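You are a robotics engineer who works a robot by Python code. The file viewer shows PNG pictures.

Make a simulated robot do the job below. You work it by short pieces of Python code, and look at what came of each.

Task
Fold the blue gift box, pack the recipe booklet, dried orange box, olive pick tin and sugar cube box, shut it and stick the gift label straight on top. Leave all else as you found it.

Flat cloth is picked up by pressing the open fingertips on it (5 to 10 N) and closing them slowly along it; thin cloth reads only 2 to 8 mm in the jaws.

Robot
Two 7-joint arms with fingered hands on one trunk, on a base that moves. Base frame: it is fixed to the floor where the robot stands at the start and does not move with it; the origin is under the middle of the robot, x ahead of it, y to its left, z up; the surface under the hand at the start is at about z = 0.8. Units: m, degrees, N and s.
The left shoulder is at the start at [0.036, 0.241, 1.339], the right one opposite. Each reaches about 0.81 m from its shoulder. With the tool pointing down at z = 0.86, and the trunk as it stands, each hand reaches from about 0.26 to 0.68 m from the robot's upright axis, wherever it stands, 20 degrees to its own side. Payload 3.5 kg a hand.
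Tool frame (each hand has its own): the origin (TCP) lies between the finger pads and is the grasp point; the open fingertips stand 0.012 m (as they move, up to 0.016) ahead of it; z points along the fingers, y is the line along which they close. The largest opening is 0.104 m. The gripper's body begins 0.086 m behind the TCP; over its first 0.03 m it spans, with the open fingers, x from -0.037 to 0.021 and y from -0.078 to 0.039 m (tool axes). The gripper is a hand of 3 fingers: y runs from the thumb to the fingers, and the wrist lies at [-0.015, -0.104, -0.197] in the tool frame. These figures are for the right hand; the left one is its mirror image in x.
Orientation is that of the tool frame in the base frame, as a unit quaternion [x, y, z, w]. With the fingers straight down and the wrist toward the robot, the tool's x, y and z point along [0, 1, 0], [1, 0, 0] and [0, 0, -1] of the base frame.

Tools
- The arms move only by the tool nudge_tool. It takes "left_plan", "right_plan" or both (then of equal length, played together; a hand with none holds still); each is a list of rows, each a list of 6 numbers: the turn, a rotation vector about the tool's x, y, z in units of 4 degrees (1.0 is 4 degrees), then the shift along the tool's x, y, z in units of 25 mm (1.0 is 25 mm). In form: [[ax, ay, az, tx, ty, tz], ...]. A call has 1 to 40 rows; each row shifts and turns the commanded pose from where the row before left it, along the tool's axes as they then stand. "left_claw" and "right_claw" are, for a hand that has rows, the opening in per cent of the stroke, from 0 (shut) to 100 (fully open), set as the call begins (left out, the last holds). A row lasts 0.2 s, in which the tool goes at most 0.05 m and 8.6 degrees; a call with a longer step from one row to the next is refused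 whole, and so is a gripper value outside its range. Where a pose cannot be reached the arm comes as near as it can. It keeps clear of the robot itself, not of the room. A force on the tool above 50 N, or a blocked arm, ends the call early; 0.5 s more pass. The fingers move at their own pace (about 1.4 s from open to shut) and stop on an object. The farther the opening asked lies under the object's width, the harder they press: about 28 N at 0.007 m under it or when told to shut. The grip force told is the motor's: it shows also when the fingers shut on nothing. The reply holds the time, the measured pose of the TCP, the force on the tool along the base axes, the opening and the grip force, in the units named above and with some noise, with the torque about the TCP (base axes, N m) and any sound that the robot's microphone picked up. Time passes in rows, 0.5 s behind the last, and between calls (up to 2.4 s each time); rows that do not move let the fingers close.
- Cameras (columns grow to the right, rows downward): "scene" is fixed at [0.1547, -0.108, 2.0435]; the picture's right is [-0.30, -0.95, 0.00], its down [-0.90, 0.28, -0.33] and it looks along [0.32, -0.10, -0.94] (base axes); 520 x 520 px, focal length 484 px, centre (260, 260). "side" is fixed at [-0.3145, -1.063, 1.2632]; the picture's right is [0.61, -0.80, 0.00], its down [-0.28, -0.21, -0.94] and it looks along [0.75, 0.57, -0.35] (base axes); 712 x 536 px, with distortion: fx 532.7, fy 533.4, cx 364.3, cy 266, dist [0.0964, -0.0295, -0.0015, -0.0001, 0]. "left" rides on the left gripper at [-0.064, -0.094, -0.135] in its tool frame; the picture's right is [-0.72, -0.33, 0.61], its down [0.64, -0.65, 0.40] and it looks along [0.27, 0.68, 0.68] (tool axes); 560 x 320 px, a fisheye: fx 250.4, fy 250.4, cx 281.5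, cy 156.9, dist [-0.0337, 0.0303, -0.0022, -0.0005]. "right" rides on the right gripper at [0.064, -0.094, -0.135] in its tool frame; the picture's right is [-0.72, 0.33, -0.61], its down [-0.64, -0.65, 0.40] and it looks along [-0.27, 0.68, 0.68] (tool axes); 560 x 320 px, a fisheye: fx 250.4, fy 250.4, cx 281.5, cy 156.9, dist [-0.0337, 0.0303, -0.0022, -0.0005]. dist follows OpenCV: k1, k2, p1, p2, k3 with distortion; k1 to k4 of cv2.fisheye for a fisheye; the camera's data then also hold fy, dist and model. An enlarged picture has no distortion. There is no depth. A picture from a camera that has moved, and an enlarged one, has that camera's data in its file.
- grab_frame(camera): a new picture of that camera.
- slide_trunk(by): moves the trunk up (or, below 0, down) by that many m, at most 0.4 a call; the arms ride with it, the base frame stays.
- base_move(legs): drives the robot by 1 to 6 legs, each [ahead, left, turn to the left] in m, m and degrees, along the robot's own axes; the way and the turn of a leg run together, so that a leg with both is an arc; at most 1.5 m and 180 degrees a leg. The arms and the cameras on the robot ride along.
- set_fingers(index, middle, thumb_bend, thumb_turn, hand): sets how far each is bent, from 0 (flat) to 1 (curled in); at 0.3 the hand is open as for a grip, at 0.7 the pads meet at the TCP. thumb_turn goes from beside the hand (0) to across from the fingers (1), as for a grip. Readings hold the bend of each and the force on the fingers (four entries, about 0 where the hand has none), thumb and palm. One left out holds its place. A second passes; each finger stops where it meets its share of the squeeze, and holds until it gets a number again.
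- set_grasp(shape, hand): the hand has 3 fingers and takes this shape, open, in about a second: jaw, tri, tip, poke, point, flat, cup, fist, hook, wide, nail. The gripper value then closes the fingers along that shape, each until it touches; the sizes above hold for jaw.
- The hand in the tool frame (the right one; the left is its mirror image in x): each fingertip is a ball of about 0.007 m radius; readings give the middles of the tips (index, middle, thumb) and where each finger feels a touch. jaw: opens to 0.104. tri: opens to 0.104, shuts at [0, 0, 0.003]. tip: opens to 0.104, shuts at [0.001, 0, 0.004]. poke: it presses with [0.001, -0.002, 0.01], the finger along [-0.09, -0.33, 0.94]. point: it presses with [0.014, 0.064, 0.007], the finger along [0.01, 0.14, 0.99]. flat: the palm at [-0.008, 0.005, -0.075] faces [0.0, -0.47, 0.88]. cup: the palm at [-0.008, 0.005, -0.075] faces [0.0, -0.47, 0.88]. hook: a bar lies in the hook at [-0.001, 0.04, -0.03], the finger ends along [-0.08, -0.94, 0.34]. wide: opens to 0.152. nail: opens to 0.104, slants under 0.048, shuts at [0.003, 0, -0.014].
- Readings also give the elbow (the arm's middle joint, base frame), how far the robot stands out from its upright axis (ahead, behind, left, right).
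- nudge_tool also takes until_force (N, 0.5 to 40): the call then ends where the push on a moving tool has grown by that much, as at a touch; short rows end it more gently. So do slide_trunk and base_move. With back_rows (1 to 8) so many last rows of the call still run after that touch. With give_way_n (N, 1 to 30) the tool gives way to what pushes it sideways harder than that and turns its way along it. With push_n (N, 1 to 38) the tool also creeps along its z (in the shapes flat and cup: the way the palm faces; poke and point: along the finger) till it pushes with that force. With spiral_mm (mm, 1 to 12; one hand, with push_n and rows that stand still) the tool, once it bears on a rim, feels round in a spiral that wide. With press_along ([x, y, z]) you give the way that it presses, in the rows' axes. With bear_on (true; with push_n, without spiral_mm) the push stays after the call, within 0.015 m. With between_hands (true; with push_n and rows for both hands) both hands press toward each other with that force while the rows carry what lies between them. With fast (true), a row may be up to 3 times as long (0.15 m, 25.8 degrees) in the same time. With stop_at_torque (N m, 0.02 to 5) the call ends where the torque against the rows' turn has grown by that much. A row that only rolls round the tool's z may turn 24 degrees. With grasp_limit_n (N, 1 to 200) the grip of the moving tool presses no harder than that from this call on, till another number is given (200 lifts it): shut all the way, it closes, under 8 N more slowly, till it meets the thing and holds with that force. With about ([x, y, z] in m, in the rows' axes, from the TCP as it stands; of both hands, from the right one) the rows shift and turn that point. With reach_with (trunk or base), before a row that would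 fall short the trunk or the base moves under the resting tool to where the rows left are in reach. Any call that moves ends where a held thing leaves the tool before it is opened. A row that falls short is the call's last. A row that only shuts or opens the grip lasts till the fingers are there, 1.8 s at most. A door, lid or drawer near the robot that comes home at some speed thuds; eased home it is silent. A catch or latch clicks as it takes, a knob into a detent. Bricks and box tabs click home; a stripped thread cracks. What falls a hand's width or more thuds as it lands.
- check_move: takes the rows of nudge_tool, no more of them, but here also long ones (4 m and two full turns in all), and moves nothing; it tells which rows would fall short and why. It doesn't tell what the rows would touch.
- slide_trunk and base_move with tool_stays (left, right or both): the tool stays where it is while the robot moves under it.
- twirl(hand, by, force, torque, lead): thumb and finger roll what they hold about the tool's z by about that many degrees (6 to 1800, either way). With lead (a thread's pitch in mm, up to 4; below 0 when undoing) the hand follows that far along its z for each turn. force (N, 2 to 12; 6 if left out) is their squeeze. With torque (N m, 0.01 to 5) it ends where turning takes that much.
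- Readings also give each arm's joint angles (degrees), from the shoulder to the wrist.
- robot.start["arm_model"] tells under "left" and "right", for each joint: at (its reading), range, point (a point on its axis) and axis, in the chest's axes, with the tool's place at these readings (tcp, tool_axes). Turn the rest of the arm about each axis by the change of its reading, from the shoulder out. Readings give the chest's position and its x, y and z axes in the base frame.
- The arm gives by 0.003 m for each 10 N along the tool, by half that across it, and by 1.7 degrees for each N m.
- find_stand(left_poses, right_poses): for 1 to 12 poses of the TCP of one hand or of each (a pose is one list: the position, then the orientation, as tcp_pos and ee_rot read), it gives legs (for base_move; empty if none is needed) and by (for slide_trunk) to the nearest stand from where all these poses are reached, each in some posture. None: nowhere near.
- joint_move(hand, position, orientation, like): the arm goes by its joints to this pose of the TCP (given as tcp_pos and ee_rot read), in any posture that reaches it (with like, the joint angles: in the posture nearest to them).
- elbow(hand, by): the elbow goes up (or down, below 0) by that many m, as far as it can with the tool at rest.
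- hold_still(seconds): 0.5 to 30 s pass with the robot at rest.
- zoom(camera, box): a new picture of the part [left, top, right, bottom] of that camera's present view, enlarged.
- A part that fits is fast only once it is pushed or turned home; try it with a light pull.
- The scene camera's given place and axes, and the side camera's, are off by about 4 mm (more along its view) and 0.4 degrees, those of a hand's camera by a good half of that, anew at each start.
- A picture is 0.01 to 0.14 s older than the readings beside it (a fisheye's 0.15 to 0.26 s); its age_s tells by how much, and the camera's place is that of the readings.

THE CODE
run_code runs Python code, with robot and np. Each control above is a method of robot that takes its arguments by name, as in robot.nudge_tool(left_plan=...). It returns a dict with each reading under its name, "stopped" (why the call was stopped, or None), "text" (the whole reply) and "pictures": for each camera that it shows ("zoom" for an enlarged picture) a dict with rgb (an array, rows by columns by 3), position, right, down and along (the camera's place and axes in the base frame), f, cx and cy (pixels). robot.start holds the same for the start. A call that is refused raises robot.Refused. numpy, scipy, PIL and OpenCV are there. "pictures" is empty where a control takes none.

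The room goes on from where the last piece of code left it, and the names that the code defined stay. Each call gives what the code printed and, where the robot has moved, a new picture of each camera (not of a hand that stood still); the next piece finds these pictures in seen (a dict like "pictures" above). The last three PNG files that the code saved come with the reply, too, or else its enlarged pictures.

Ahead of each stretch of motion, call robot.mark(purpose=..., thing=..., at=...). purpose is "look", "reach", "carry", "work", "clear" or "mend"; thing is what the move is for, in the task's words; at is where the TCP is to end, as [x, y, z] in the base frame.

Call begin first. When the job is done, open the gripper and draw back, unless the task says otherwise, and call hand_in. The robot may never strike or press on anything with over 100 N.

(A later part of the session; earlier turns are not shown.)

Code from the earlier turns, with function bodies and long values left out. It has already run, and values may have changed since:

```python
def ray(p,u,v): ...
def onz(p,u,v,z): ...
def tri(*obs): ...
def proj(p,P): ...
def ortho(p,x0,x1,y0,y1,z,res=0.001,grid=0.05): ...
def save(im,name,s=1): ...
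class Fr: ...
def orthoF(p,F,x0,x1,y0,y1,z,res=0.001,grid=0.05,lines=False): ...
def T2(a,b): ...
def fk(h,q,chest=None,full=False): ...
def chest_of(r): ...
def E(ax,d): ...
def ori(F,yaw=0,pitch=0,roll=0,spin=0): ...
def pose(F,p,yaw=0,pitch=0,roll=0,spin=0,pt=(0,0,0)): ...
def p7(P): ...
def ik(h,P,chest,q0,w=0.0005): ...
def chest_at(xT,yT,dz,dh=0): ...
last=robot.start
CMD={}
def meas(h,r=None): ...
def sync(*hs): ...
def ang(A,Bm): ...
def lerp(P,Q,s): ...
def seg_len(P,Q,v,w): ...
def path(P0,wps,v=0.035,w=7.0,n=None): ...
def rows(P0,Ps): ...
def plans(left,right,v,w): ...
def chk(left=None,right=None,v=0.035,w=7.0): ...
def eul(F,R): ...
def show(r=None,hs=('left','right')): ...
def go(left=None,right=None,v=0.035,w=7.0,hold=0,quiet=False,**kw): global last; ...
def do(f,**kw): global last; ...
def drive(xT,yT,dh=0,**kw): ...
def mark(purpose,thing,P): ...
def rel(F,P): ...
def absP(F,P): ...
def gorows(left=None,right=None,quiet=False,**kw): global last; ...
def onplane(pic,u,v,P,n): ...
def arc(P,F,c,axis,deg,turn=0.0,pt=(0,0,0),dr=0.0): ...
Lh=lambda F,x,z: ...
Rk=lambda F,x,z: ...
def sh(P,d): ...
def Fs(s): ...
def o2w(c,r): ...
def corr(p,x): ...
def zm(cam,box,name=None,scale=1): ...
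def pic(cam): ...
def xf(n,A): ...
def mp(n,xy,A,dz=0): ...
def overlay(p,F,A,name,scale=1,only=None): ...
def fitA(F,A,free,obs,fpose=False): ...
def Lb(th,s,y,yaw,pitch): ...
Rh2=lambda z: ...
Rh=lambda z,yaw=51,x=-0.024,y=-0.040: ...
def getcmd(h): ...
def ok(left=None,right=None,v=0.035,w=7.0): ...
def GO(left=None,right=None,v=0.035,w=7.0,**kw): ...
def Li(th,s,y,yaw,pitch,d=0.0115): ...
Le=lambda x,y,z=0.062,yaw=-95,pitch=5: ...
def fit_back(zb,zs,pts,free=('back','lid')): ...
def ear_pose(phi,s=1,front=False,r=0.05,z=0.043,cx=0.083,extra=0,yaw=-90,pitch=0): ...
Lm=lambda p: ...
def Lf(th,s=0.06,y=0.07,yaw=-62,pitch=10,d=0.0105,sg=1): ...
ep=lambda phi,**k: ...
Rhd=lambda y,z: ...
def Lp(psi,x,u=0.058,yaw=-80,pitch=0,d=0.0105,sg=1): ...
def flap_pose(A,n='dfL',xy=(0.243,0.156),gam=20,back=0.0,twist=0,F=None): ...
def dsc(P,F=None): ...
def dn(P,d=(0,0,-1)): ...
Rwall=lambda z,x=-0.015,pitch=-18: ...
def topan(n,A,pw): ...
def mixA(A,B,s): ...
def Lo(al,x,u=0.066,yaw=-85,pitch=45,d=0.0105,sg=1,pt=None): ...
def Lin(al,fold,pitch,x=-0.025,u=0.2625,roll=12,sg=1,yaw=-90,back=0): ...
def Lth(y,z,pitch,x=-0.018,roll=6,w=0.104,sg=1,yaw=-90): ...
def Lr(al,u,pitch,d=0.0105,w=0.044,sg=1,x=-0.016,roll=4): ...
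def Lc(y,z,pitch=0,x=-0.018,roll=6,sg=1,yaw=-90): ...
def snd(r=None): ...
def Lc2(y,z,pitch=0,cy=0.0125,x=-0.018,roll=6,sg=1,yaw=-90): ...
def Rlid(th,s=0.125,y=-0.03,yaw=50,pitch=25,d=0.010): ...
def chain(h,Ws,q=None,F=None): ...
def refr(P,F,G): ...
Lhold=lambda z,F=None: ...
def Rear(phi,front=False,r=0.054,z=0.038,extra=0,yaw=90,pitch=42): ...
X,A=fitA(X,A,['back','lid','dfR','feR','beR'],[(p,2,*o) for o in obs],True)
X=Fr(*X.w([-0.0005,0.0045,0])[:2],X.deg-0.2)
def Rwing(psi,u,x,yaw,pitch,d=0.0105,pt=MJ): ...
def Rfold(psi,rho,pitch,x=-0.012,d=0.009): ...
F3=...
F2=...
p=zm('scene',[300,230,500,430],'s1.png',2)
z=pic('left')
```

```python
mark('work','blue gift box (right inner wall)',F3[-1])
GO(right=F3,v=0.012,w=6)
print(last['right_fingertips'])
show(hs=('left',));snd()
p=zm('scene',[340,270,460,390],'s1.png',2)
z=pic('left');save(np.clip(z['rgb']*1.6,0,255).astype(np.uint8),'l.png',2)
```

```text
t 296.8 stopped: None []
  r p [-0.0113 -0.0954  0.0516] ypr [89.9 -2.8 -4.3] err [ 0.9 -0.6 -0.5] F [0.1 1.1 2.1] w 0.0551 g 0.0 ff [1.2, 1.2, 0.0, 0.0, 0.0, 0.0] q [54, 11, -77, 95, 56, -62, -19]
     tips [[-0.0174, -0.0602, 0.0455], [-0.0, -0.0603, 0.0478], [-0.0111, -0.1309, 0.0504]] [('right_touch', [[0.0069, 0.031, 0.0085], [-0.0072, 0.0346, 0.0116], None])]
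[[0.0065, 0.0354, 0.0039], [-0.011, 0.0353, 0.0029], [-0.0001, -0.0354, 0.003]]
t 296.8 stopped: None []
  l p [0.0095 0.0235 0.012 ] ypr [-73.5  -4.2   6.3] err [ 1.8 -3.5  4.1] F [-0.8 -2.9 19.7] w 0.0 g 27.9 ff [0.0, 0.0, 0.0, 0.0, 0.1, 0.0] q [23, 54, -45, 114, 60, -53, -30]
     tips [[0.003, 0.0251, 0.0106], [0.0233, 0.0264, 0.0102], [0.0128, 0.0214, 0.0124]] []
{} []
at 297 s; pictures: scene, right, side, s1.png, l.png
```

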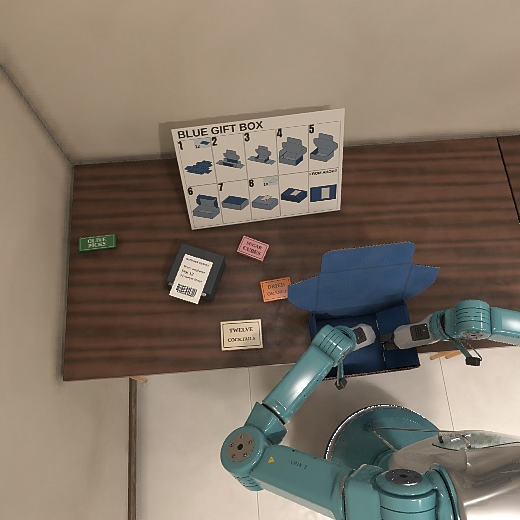

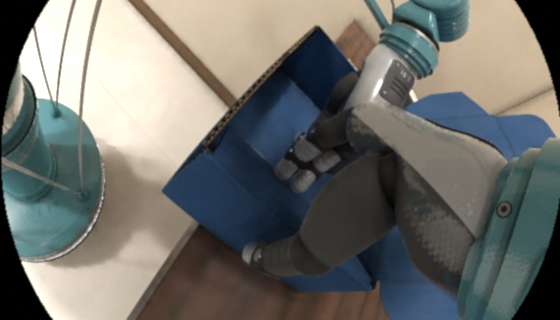

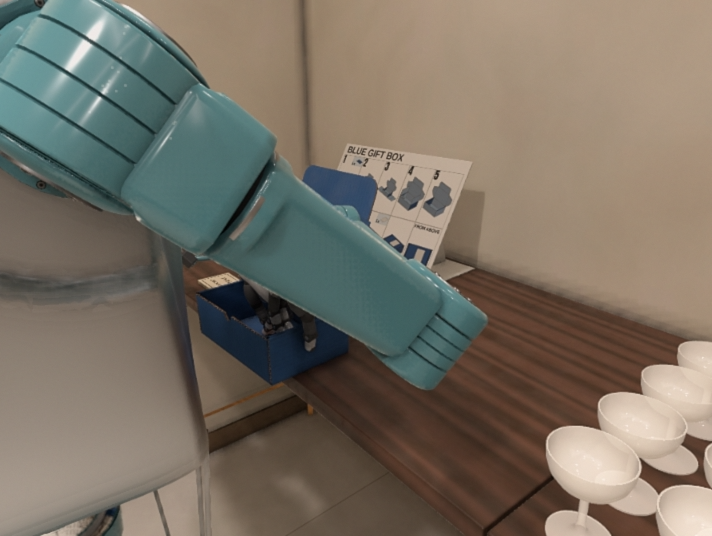

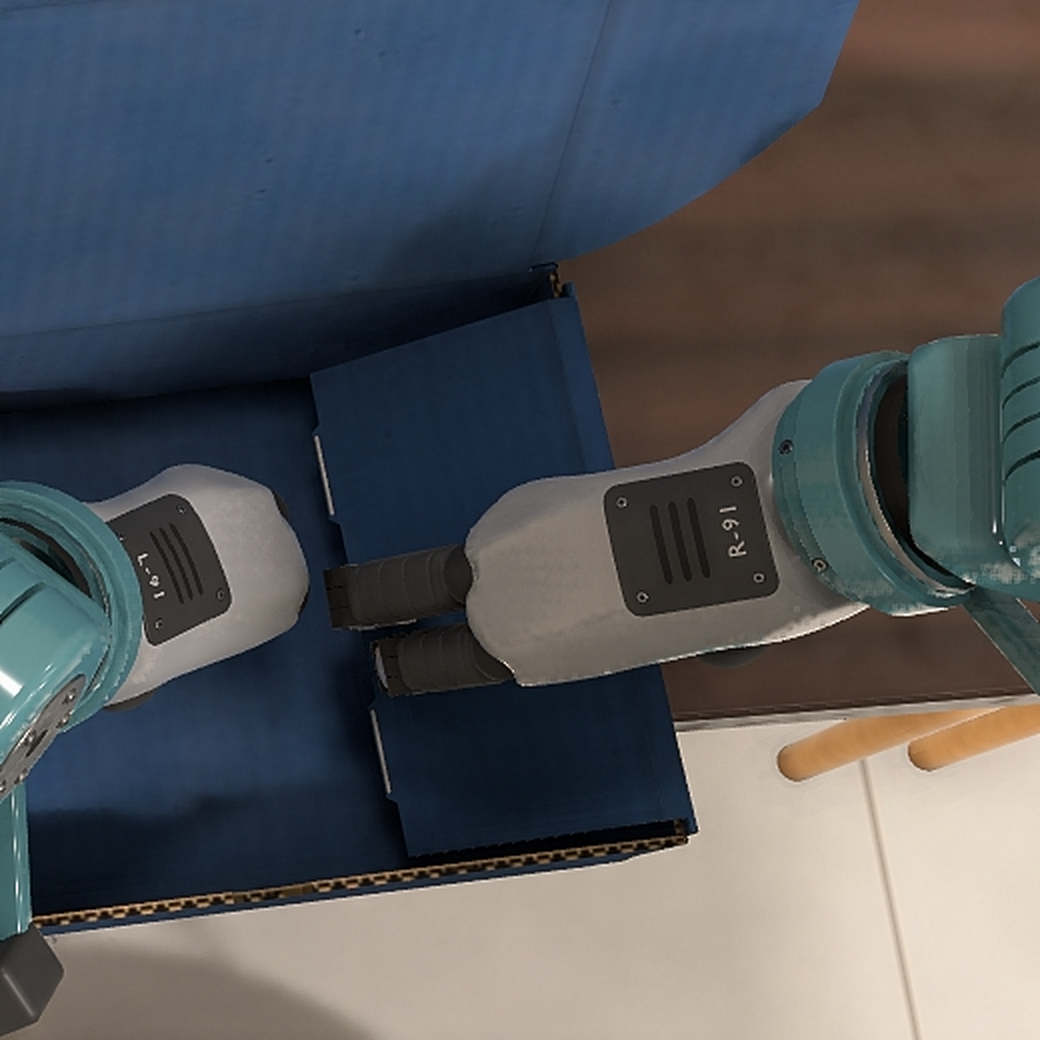

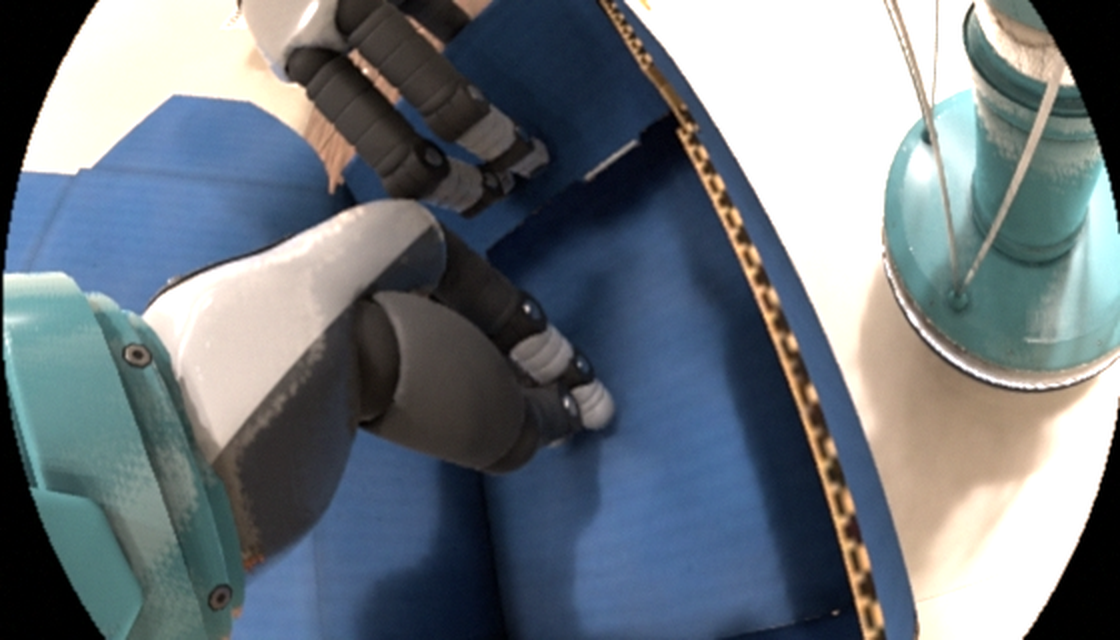

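```python
def Rc(y,z,pitch=0,cy=0.0,x=-0.008,roll=5): return Lc2(y,z,pitch,cy,x,roll,sg=-1)
W=[Rc(0.107,0.039,-5),Rc(0.116,0.030,-8),Rc(0.120,0.0265,-10)]
mark('work','blue gift box (right inner wall tabs)',W[-1])
GO(right=W,v=0.008,w=4,right_claw=0,grasp_limit_n=9,hold=7)
print(last['right_fingertips']);show(hs=('left',));snd()
z=pic('left');save(np.clip(z['rgb']*1.6,0,255).astype(np.uint8),'l.png',2)
```

```text
t 299.6 stopped: None []
  r p [-0.0083 -0.1188  0.0283] ypr [ 89.9 -10.   -5.1] err [-0.1  0.7 -1.1] F [-0.2  2.   1.1] w 0.0402 g 0.1 ff [1.1, 0.2, 0.0, 0.1, 0.0, 0.0] q [55, 11, -79, 93, 54, -66, -19]
     tips [[-0.0144, -0.0847, 0.0177], [0.0029, -0.0843, 0.0203], [-0.0076, -0.1362, 0.0285]] [('right_touch', [[0.0062, 0.0305, 0.0067], None, None])]
[[0.0065, 0.0354, 0.0039], [-0.011, 0.0353, 0.0029], [-0.0005, -0.0172, 0.0029]]
t 299.6 stopped: None []
  l p [0.0095 0.0235 0.012 ] ypr [-73.5  -4.2   6.3] err [ 1.8 -3.5  4.1] F [ 0.3 -2.6 19.8] w 0.0 g 28.0 ff [0.1, 0.0, 0.1, 0.0, 0.1, 0.0] q [23, 54, -45, 114, 60, -53, -30]
     tips [[0.003, 0.0251, 0.0106], [0.0233, 0.0264, 0.0102], [0.0128, 0.0214, 0.0124]] []
{} []
at 300 s; pictures: scene, right, side, l.png
```

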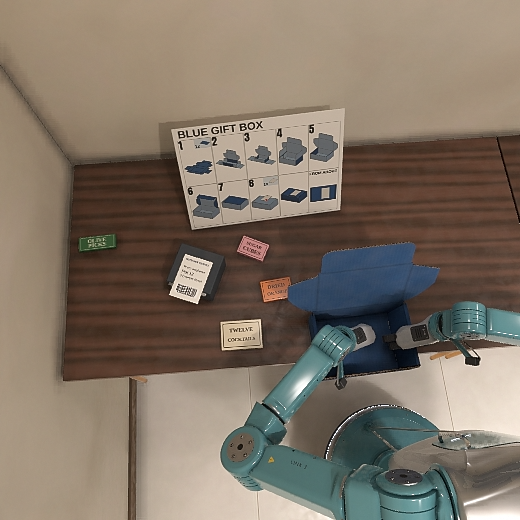

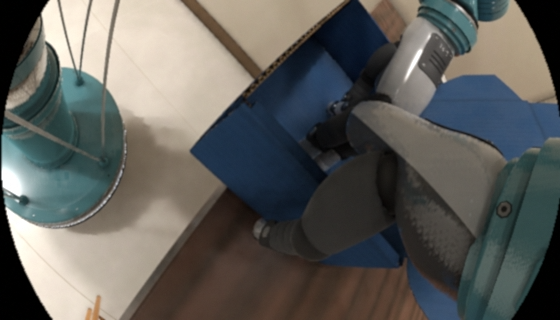

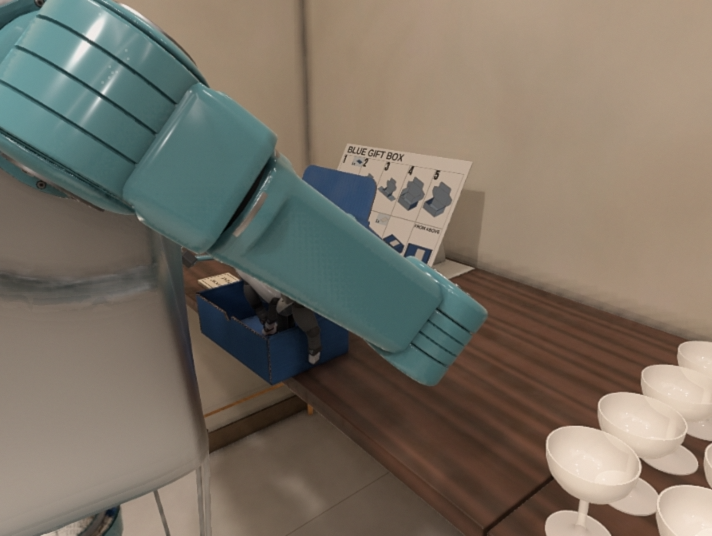

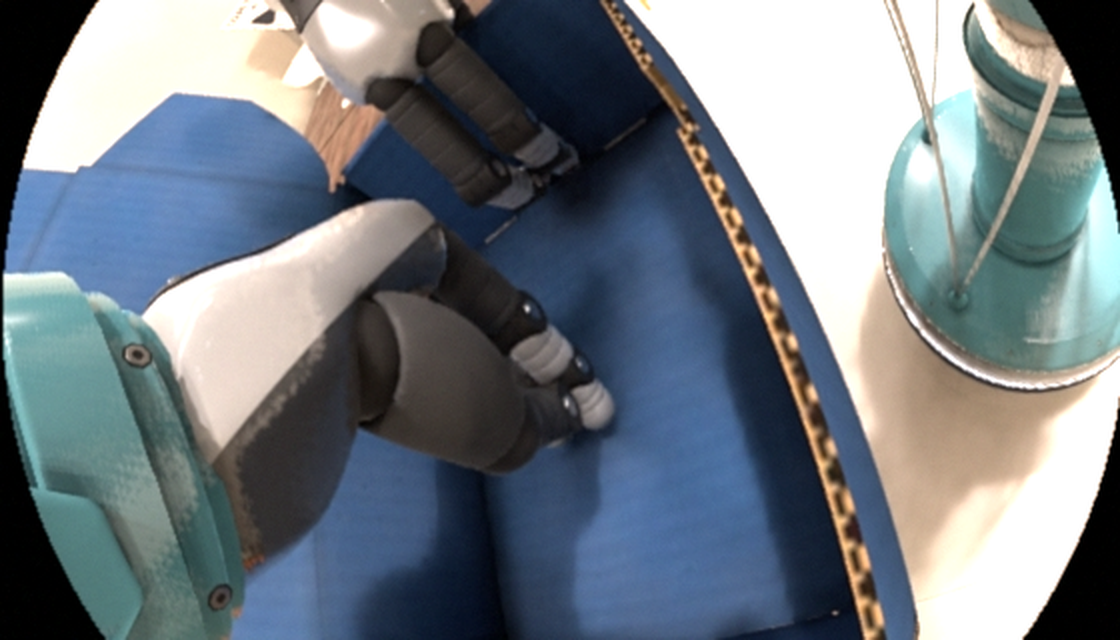

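```python
k=dict(cy=0.013)
c=CMD['right']
W=[c]*8+path(c,[Rc(0.110,0.0245,-8,**k),Rc(0.113,0.0255,-2,**k),Rc(0.1165,0.0265,7,**k)],n=14)+[Rc(0.1165,0.0265,7,**k)]*4
gorows(right=W,right_claw=0,grasp_limit_n=40)
print(last['right_fingertips'],X.R.T@np.array(last['right_torque']));show(hs=('left',));snd()
z=pic('left');save(np.clip(z['rgb']*1.6,0,255).astype(np.uint8),'l.png',2)
```

```text
t 307.2 stopped: None []
  r p [-0.0084 -0.1283  0.0258] ypr [89.7  6.7 -5.2] err [-0.1  1.4 -2.1] F [0.2 4.7 0.1] w 0.0186 g 28.2 ff [14.5, 6.6, 0.0, 0.0, 16.5, 0.0] q [48, 21, -74, 97, 62, -49, -32]
     tips [[-0.0137, -0.1055, 0.0245], [0.0029, -0.1043, 0.0265], [-0.0101, -0.1242, 0.0281]] [('right_touch', [[0.0057, 0.0188, 0.0043], [-0.0103, 0.0189, 0.0021], [0.0015, 0.0108, -0.0007]])]
[[0.0058, 0.0225, 0.0034], [-0.0109, 0.024, 0.0031], [0.0016, 0.0044, -0.002]] [-0.01536991  0.02763632  0.01      ]
t 307.2 stopped: None []
  l p [0.0096 0.0235 0.012 ] ypr [-73.5  -4.    6.3] err [ 1.9 -3.5  4.1] F [-0.1 -3.4 20.3] w 0.0 g 28.2 ff [0.0, 0.0, 0.0, 0.0, 0.1, 0.0] q [23, 54, -45, 114, 60, -53, -30]
     tips [[0.0031, 0.0251, 0.0106], [0.0234, 0.0264, 0.0102], [0.0129, 0.0214, 0.0124]] []
{} []
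at 307 s; pictures: scene, right, side, l.png
```

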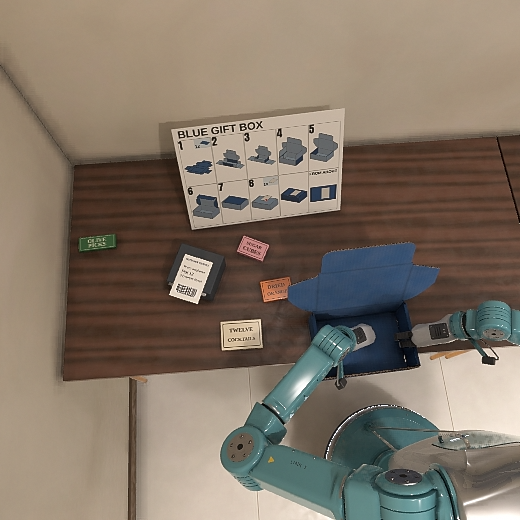

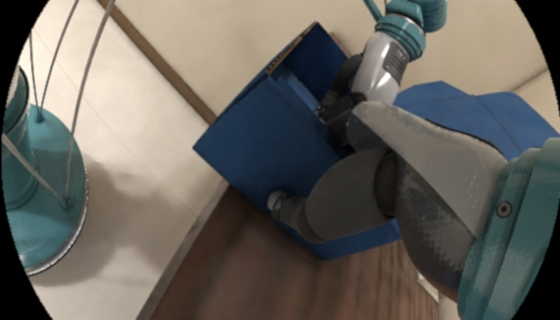

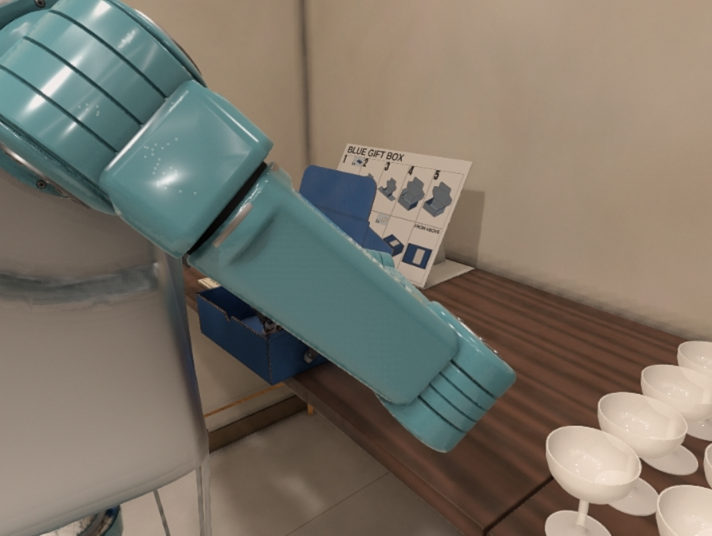

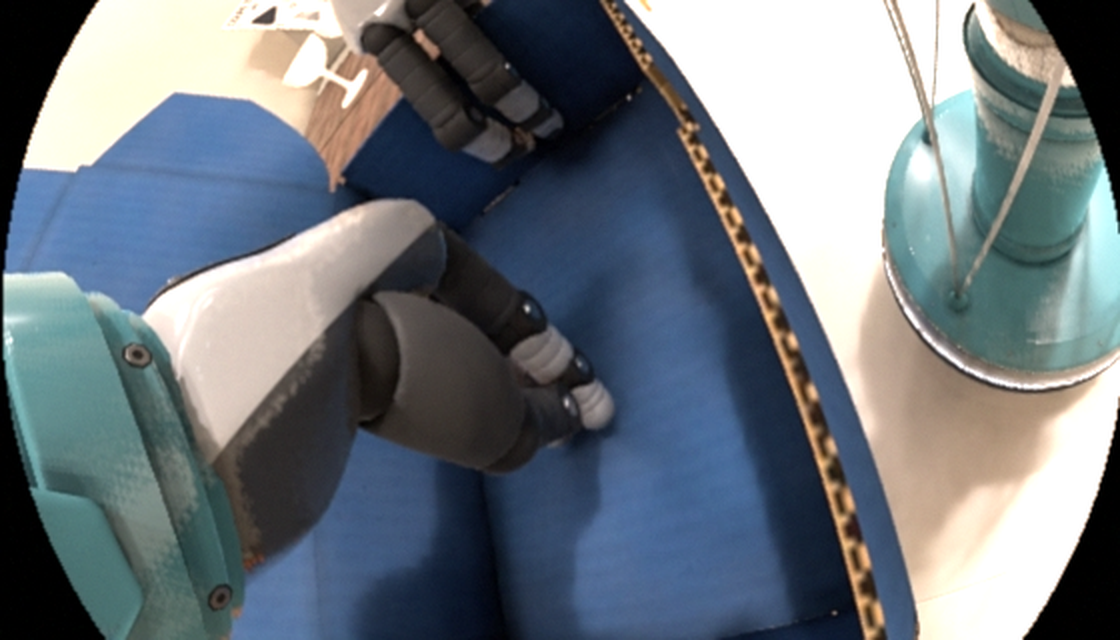

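```python
k=dict(cy=0.015)
W=[Rc(0.114,0.021,0,**k),Rc(0.114,0.0155,-9,**k)]
r=GO(right=W,v=0.003,w=3,hold=2)
snd();print(last['right_fingertips']);show(hs=('left',))
z=pic('left');save(np.clip(z['rgb']*1.6,0,255).astype(np.uint8),'l.png',2)
```

```text
t 308.9 stopped: None []
  r p [-0.0085 -0.126   0.0277] ypr [90.1 -8.  -5.4] err [-0.2  2.3  6.9] F [-2.4  0.8 13. ] w 0.0188 g 27.5 ff [16.2, 6.8, 0.1, 0.1, 22.4, 0.0] q [54, 13, -78, 94, 55, -64, -21]
     tips [[-0.0136, -0.1055, 0.0212], [0.0024, -0.1054, 0.0232], [-0.0096, -0.1233, 0.0286]] [('right_touch', [[0.0058, 0.0171, 0.0029], [-0.012, 0.0167, 0.0035], [0.0005, 0.0072, -0.0005]])]
{} []
[[0.0054, 0.0212, 0.0031], [-0.0107, 0.021, 0.0026], [0.001, 0.0026, -0.0014]]
t 308.9 stopped: None []
  l p [0.0095 0.0235 0.012 ] ypr [-73.5  -4.1   6.5] err [ 1.8 -3.5  4.1] F [ 0.2 -2.8 20. ] w 0.0 g 28.1 ff [0.0, 0.0, 0.1, 0.0, 0.0, 0.0] q [23, 54, -45, 114, 60, -53, -30]
     tips [[0.003, 0.0251, 0.0106], [0.0233, 0.0264, 0.0103], [0.0128, 0.0214, 0.0124]] []
at 309 s; pictures: scene, right, side, l.png
```

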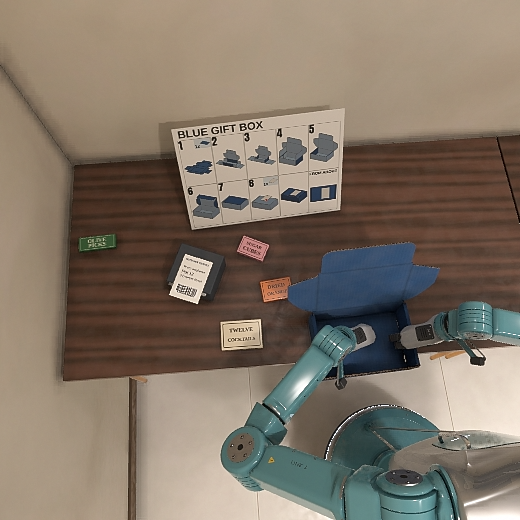

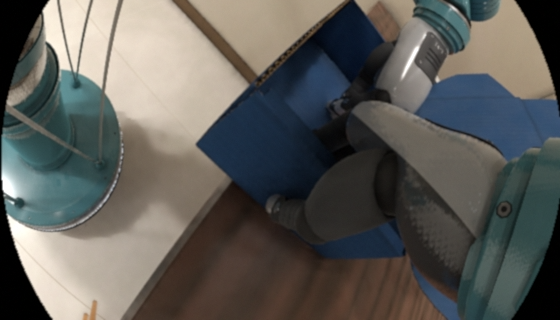

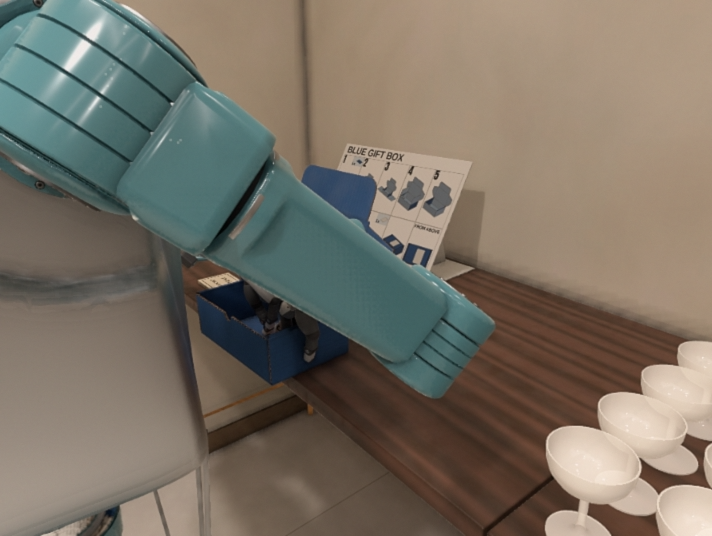

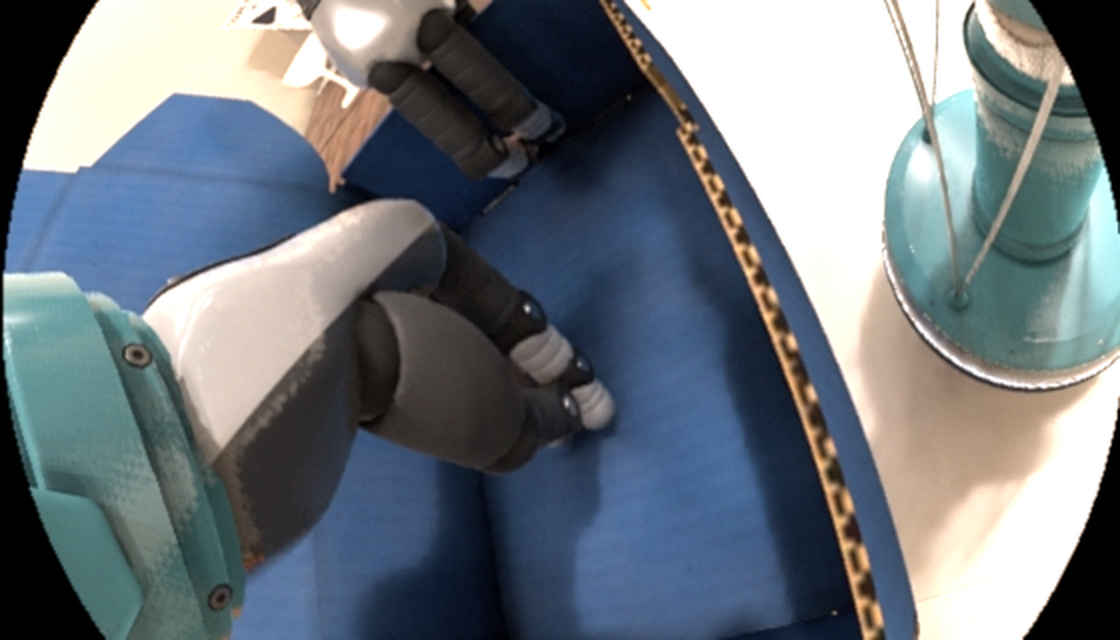

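```python
z=zm('left',[225,20,345,130]);save(np.clip(z['rgb'].astype(float)*3.0,0,255).astype(np.uint8),'lz.png',2)
z2=zm('right',[180,60,300,170]);save(np.clip(z2['rgb'].astype(float)*2.0,0,255).astype(np.uint8),'rz.png',2)
p=zm('scene',[370,295,450,375]);save(np.clip(p['rgb'].astype(float)*2.0,0,255).astype(np.uint8),'sz.png',2)
print(X.R.T@np.array(last['right_torque']))
```

```text
[0.31390115 0.00812813 0.09      ]
at 309 s; pictures: lz.png, rz.png, sz.png
```

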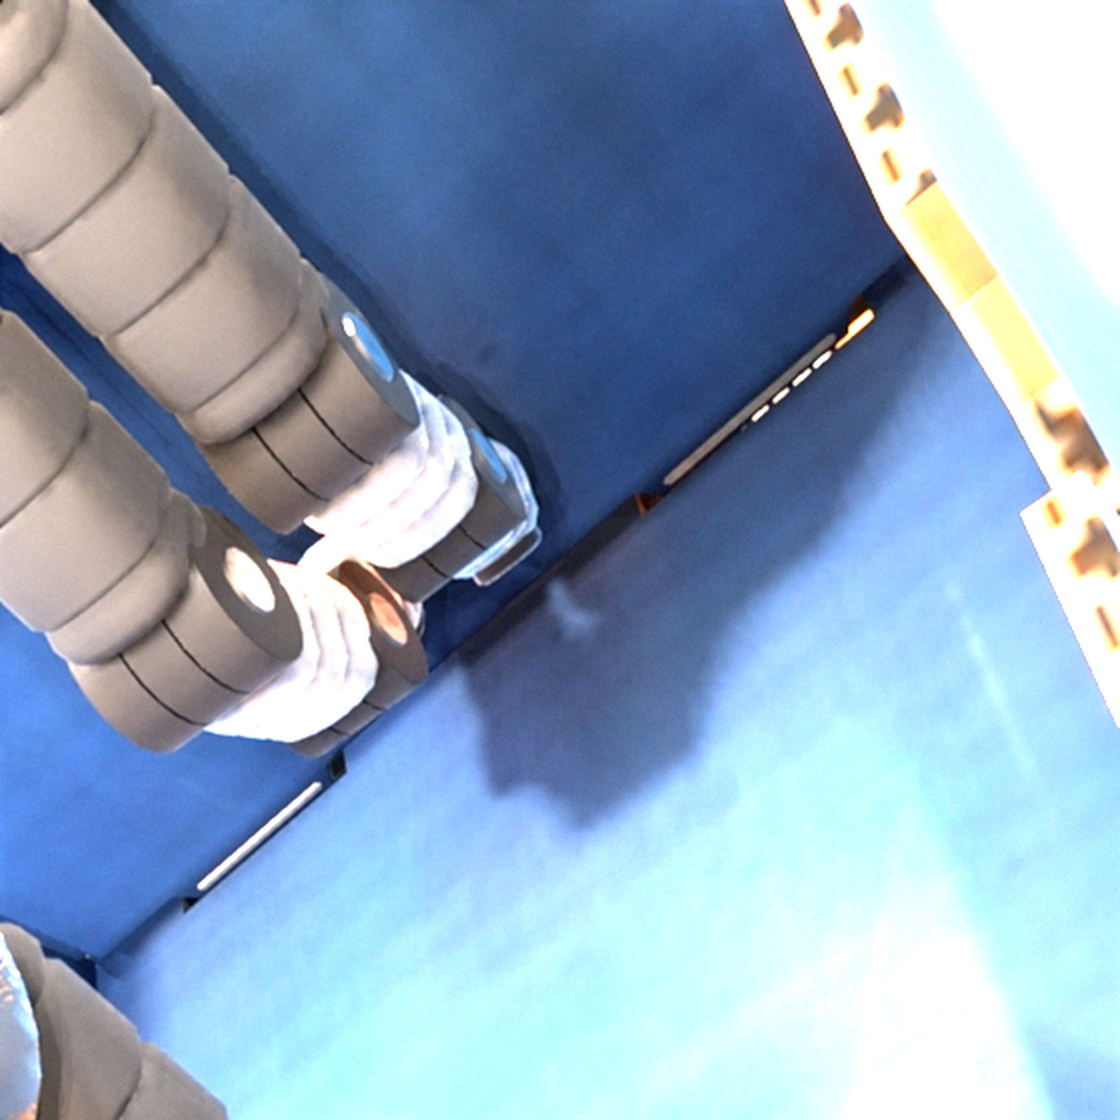

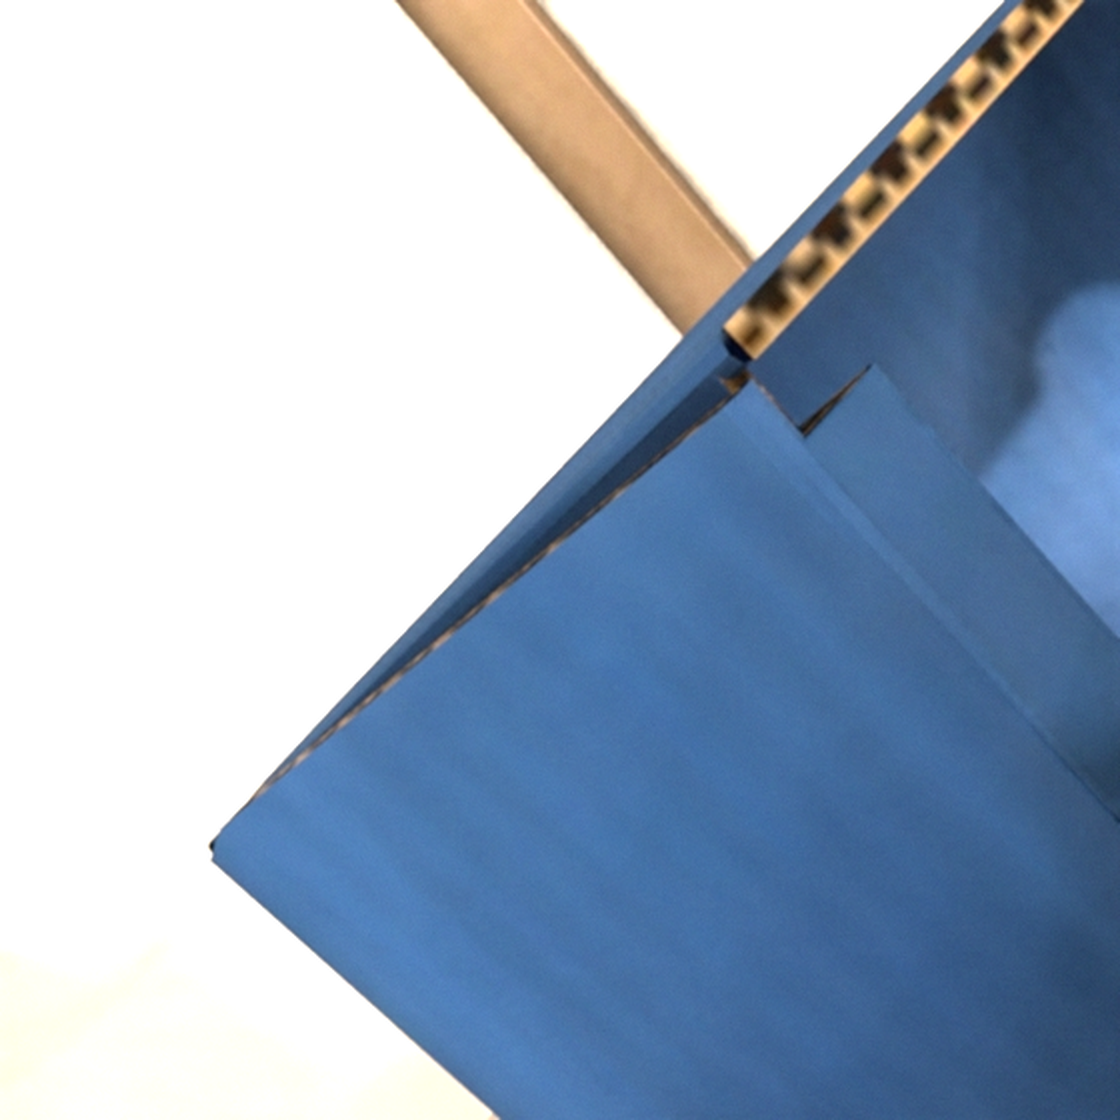

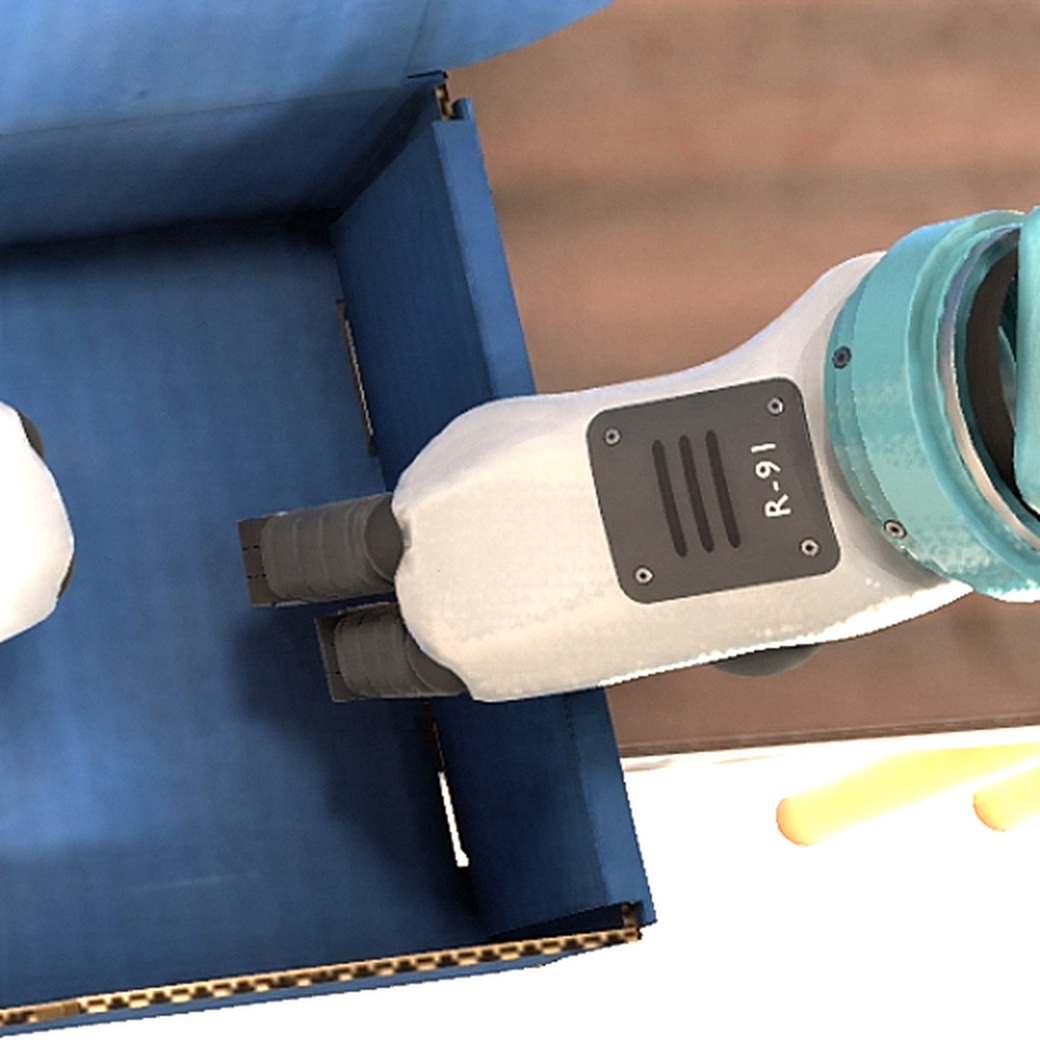

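```python
W=[Rc(0.114,0.012,-12,**k),Rc(0.114,0.008,-15,**k)]
r=GO(right=W,v=0.002,w=2,hold=2)
snd();print(last['right_fingertips'],X.R.T@np.array(last['right_torque']));show(hs=('left',))
z=zm('left',[225,20,345,130]);save(np.clip(z['rgb'].astype(float)*3.0,0,255).astype(np.uint8),'lz.png',2)
```

```text
t 310.2 stopped: None []
  r p [-0.0076 -0.1244  0.0255] ypr [ 89.9 -13.6  -5.5] err [ 0.7  3.3 10.7] F [-3.4 -0.1 24.6] w 0.0187 g 27.8 ff [17.6, 5.9, 0.0, 0.0, 24.1, 0.0] q [56, 9, -80, 92, 53, -69, -18]
     tips [[-0.0121, -0.1063, 0.0174], [0.0037, -0.1063, 0.0211], [-0.0094, -0.124, 0.0253]] [('right_touch', [[0.0052, 0.0151, 0.0033], [-0.0098, 0.0156, 0.0029], [0.0002, 0.0043, -0.0011]])]
{} []
[[0.0049, 0.0195, 0.0032], [-0.0112, 0.0187, 0.0011], [0.0018, 0.0004, -0.0001]] [0.39865744 0.04440997 0.04      ]
t 310.2 stopped: None []
  l p [0.0095 0.0236 0.012 ] ypr [-73.5  -4.1   6.6] err [ 1.8 -3.4  4.1] F [ 1.5 -3.  19.2] w 0.0 g 27.9 ff [0.0, 0.0, 0.0, 0.0, 0.1, 0.1] q [23, 54, -45, 114, 60, -53, -31]
     tips [[0.003, 0.0252, 0.0106], [0.0233, 0.0265, 0.0103], [0.0128, 0.0215, 0.0124]] []
at 310 s; pictures: scene, right, side, lz.png
```

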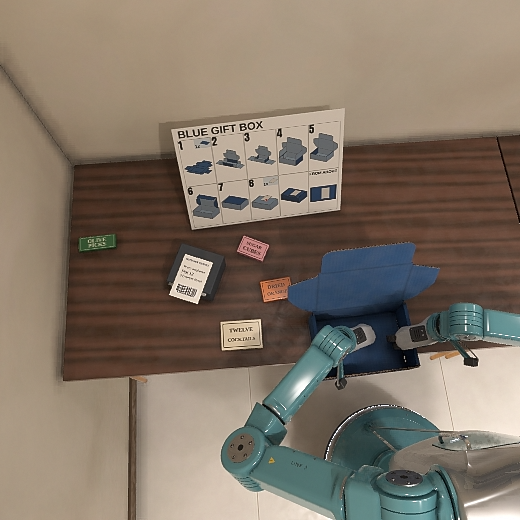

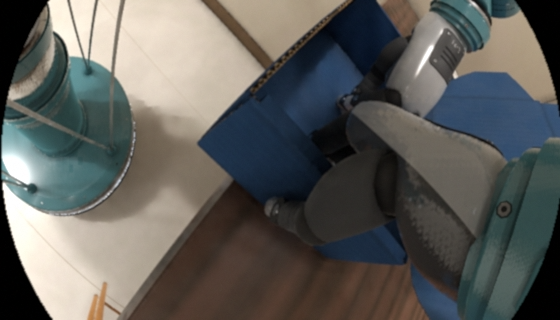

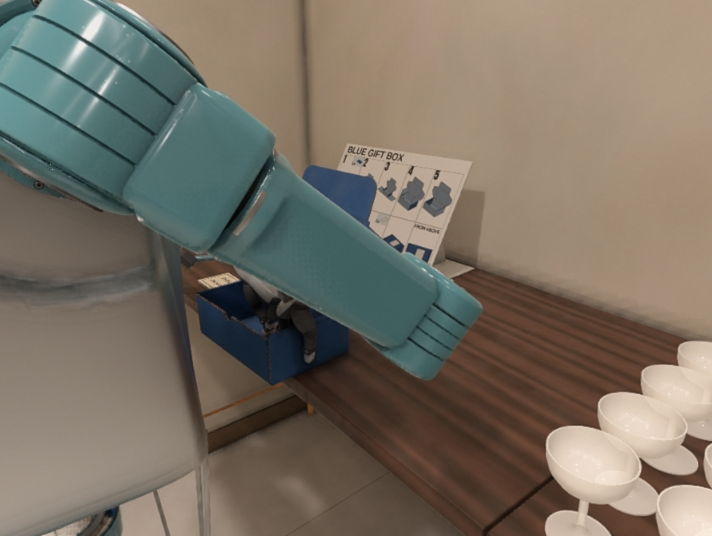

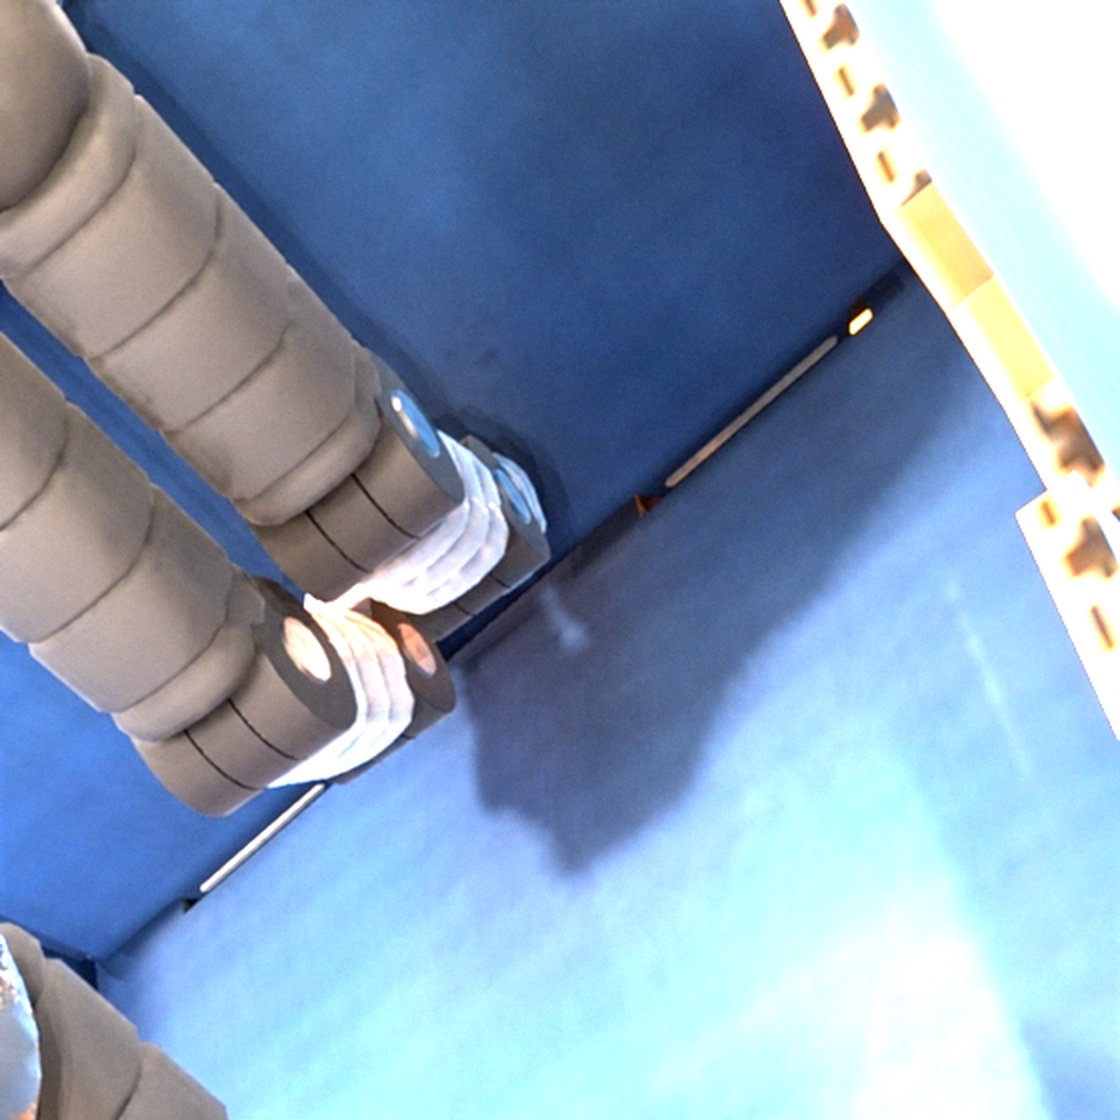

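```python
k=dict(cy=0.0105)
W=[Rc(0.1145,0.018,-6,**k),Rc(0.1145,0.016,6,**k),Rc(0.1145,0.008,6,**k)]
r=GO(right=W,v=0.003,w=3.5,hold=2,right_claw=0,grasp_limit_n=8)
snd();print(last['right_fingertips'],X.R.T@np.array(last['right_torque']));show(hs=('left',))
z=zm('left',[225,20,345,130]);save(np.clip(z['rgb'].astype(float)*3.0,0,255).astype(np.uint8),'lz.png',2)
```

```text
t 312.5 stopped: None ['heard: click, click']
  r p [-0.0086 -0.1244  0.0124] ypr [90.   6.1 -5.3] err [-0.3  0.9  2.5] F [-0.5 -1.7  7.8] w 0.0138 g 8.1 ff [6.1, 0.6, 0.1, 0.0, 5.3, 0.0] q [48, 20, -76, 94, 62, -48, -32]
     tips [[-0.0132, -0.1051, 0.0113], [0.0025, -0.1034, 0.0128], [-0.0094, -0.1247, 0.0107]] [('right_touch', [[0.007, 0.0172, 0.0063], [-0.0101, 0.0141, 0.0019], [0.0008, 0.0054, 0.002]])]
{'heard': 'click, click'} ['heard: click, click']
[[0.0049, 0.0191, 0.0027], [-0.0109, 0.0209, 0.0029], [0.001, -0.0005, 0.0016]] [ 0.10382088 -0.01101025  0.01      ]
t 312.5 stopped: None ['heard: click, click']
  l p [0.0096 0.0236 0.012 ] ypr [-73.5  -4.1   6.5] err [ 1.9 -3.4  4.1] F [ 0.8 -3.4 20. ] w 0.0 g 27.9 ff [0.0, 0.0, 0.0, 0.0, 0.1, 0.1] q [23, 54, -45, 114, 60, -53, -31]
     tips [[0.0031, 0.0252, 0.0106], [0.0234, 0.0265, 0.0103], [0.0137, 0.0213, 0.0118]] []
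at 313 s; pictures: scene, right, side, lz.png
```

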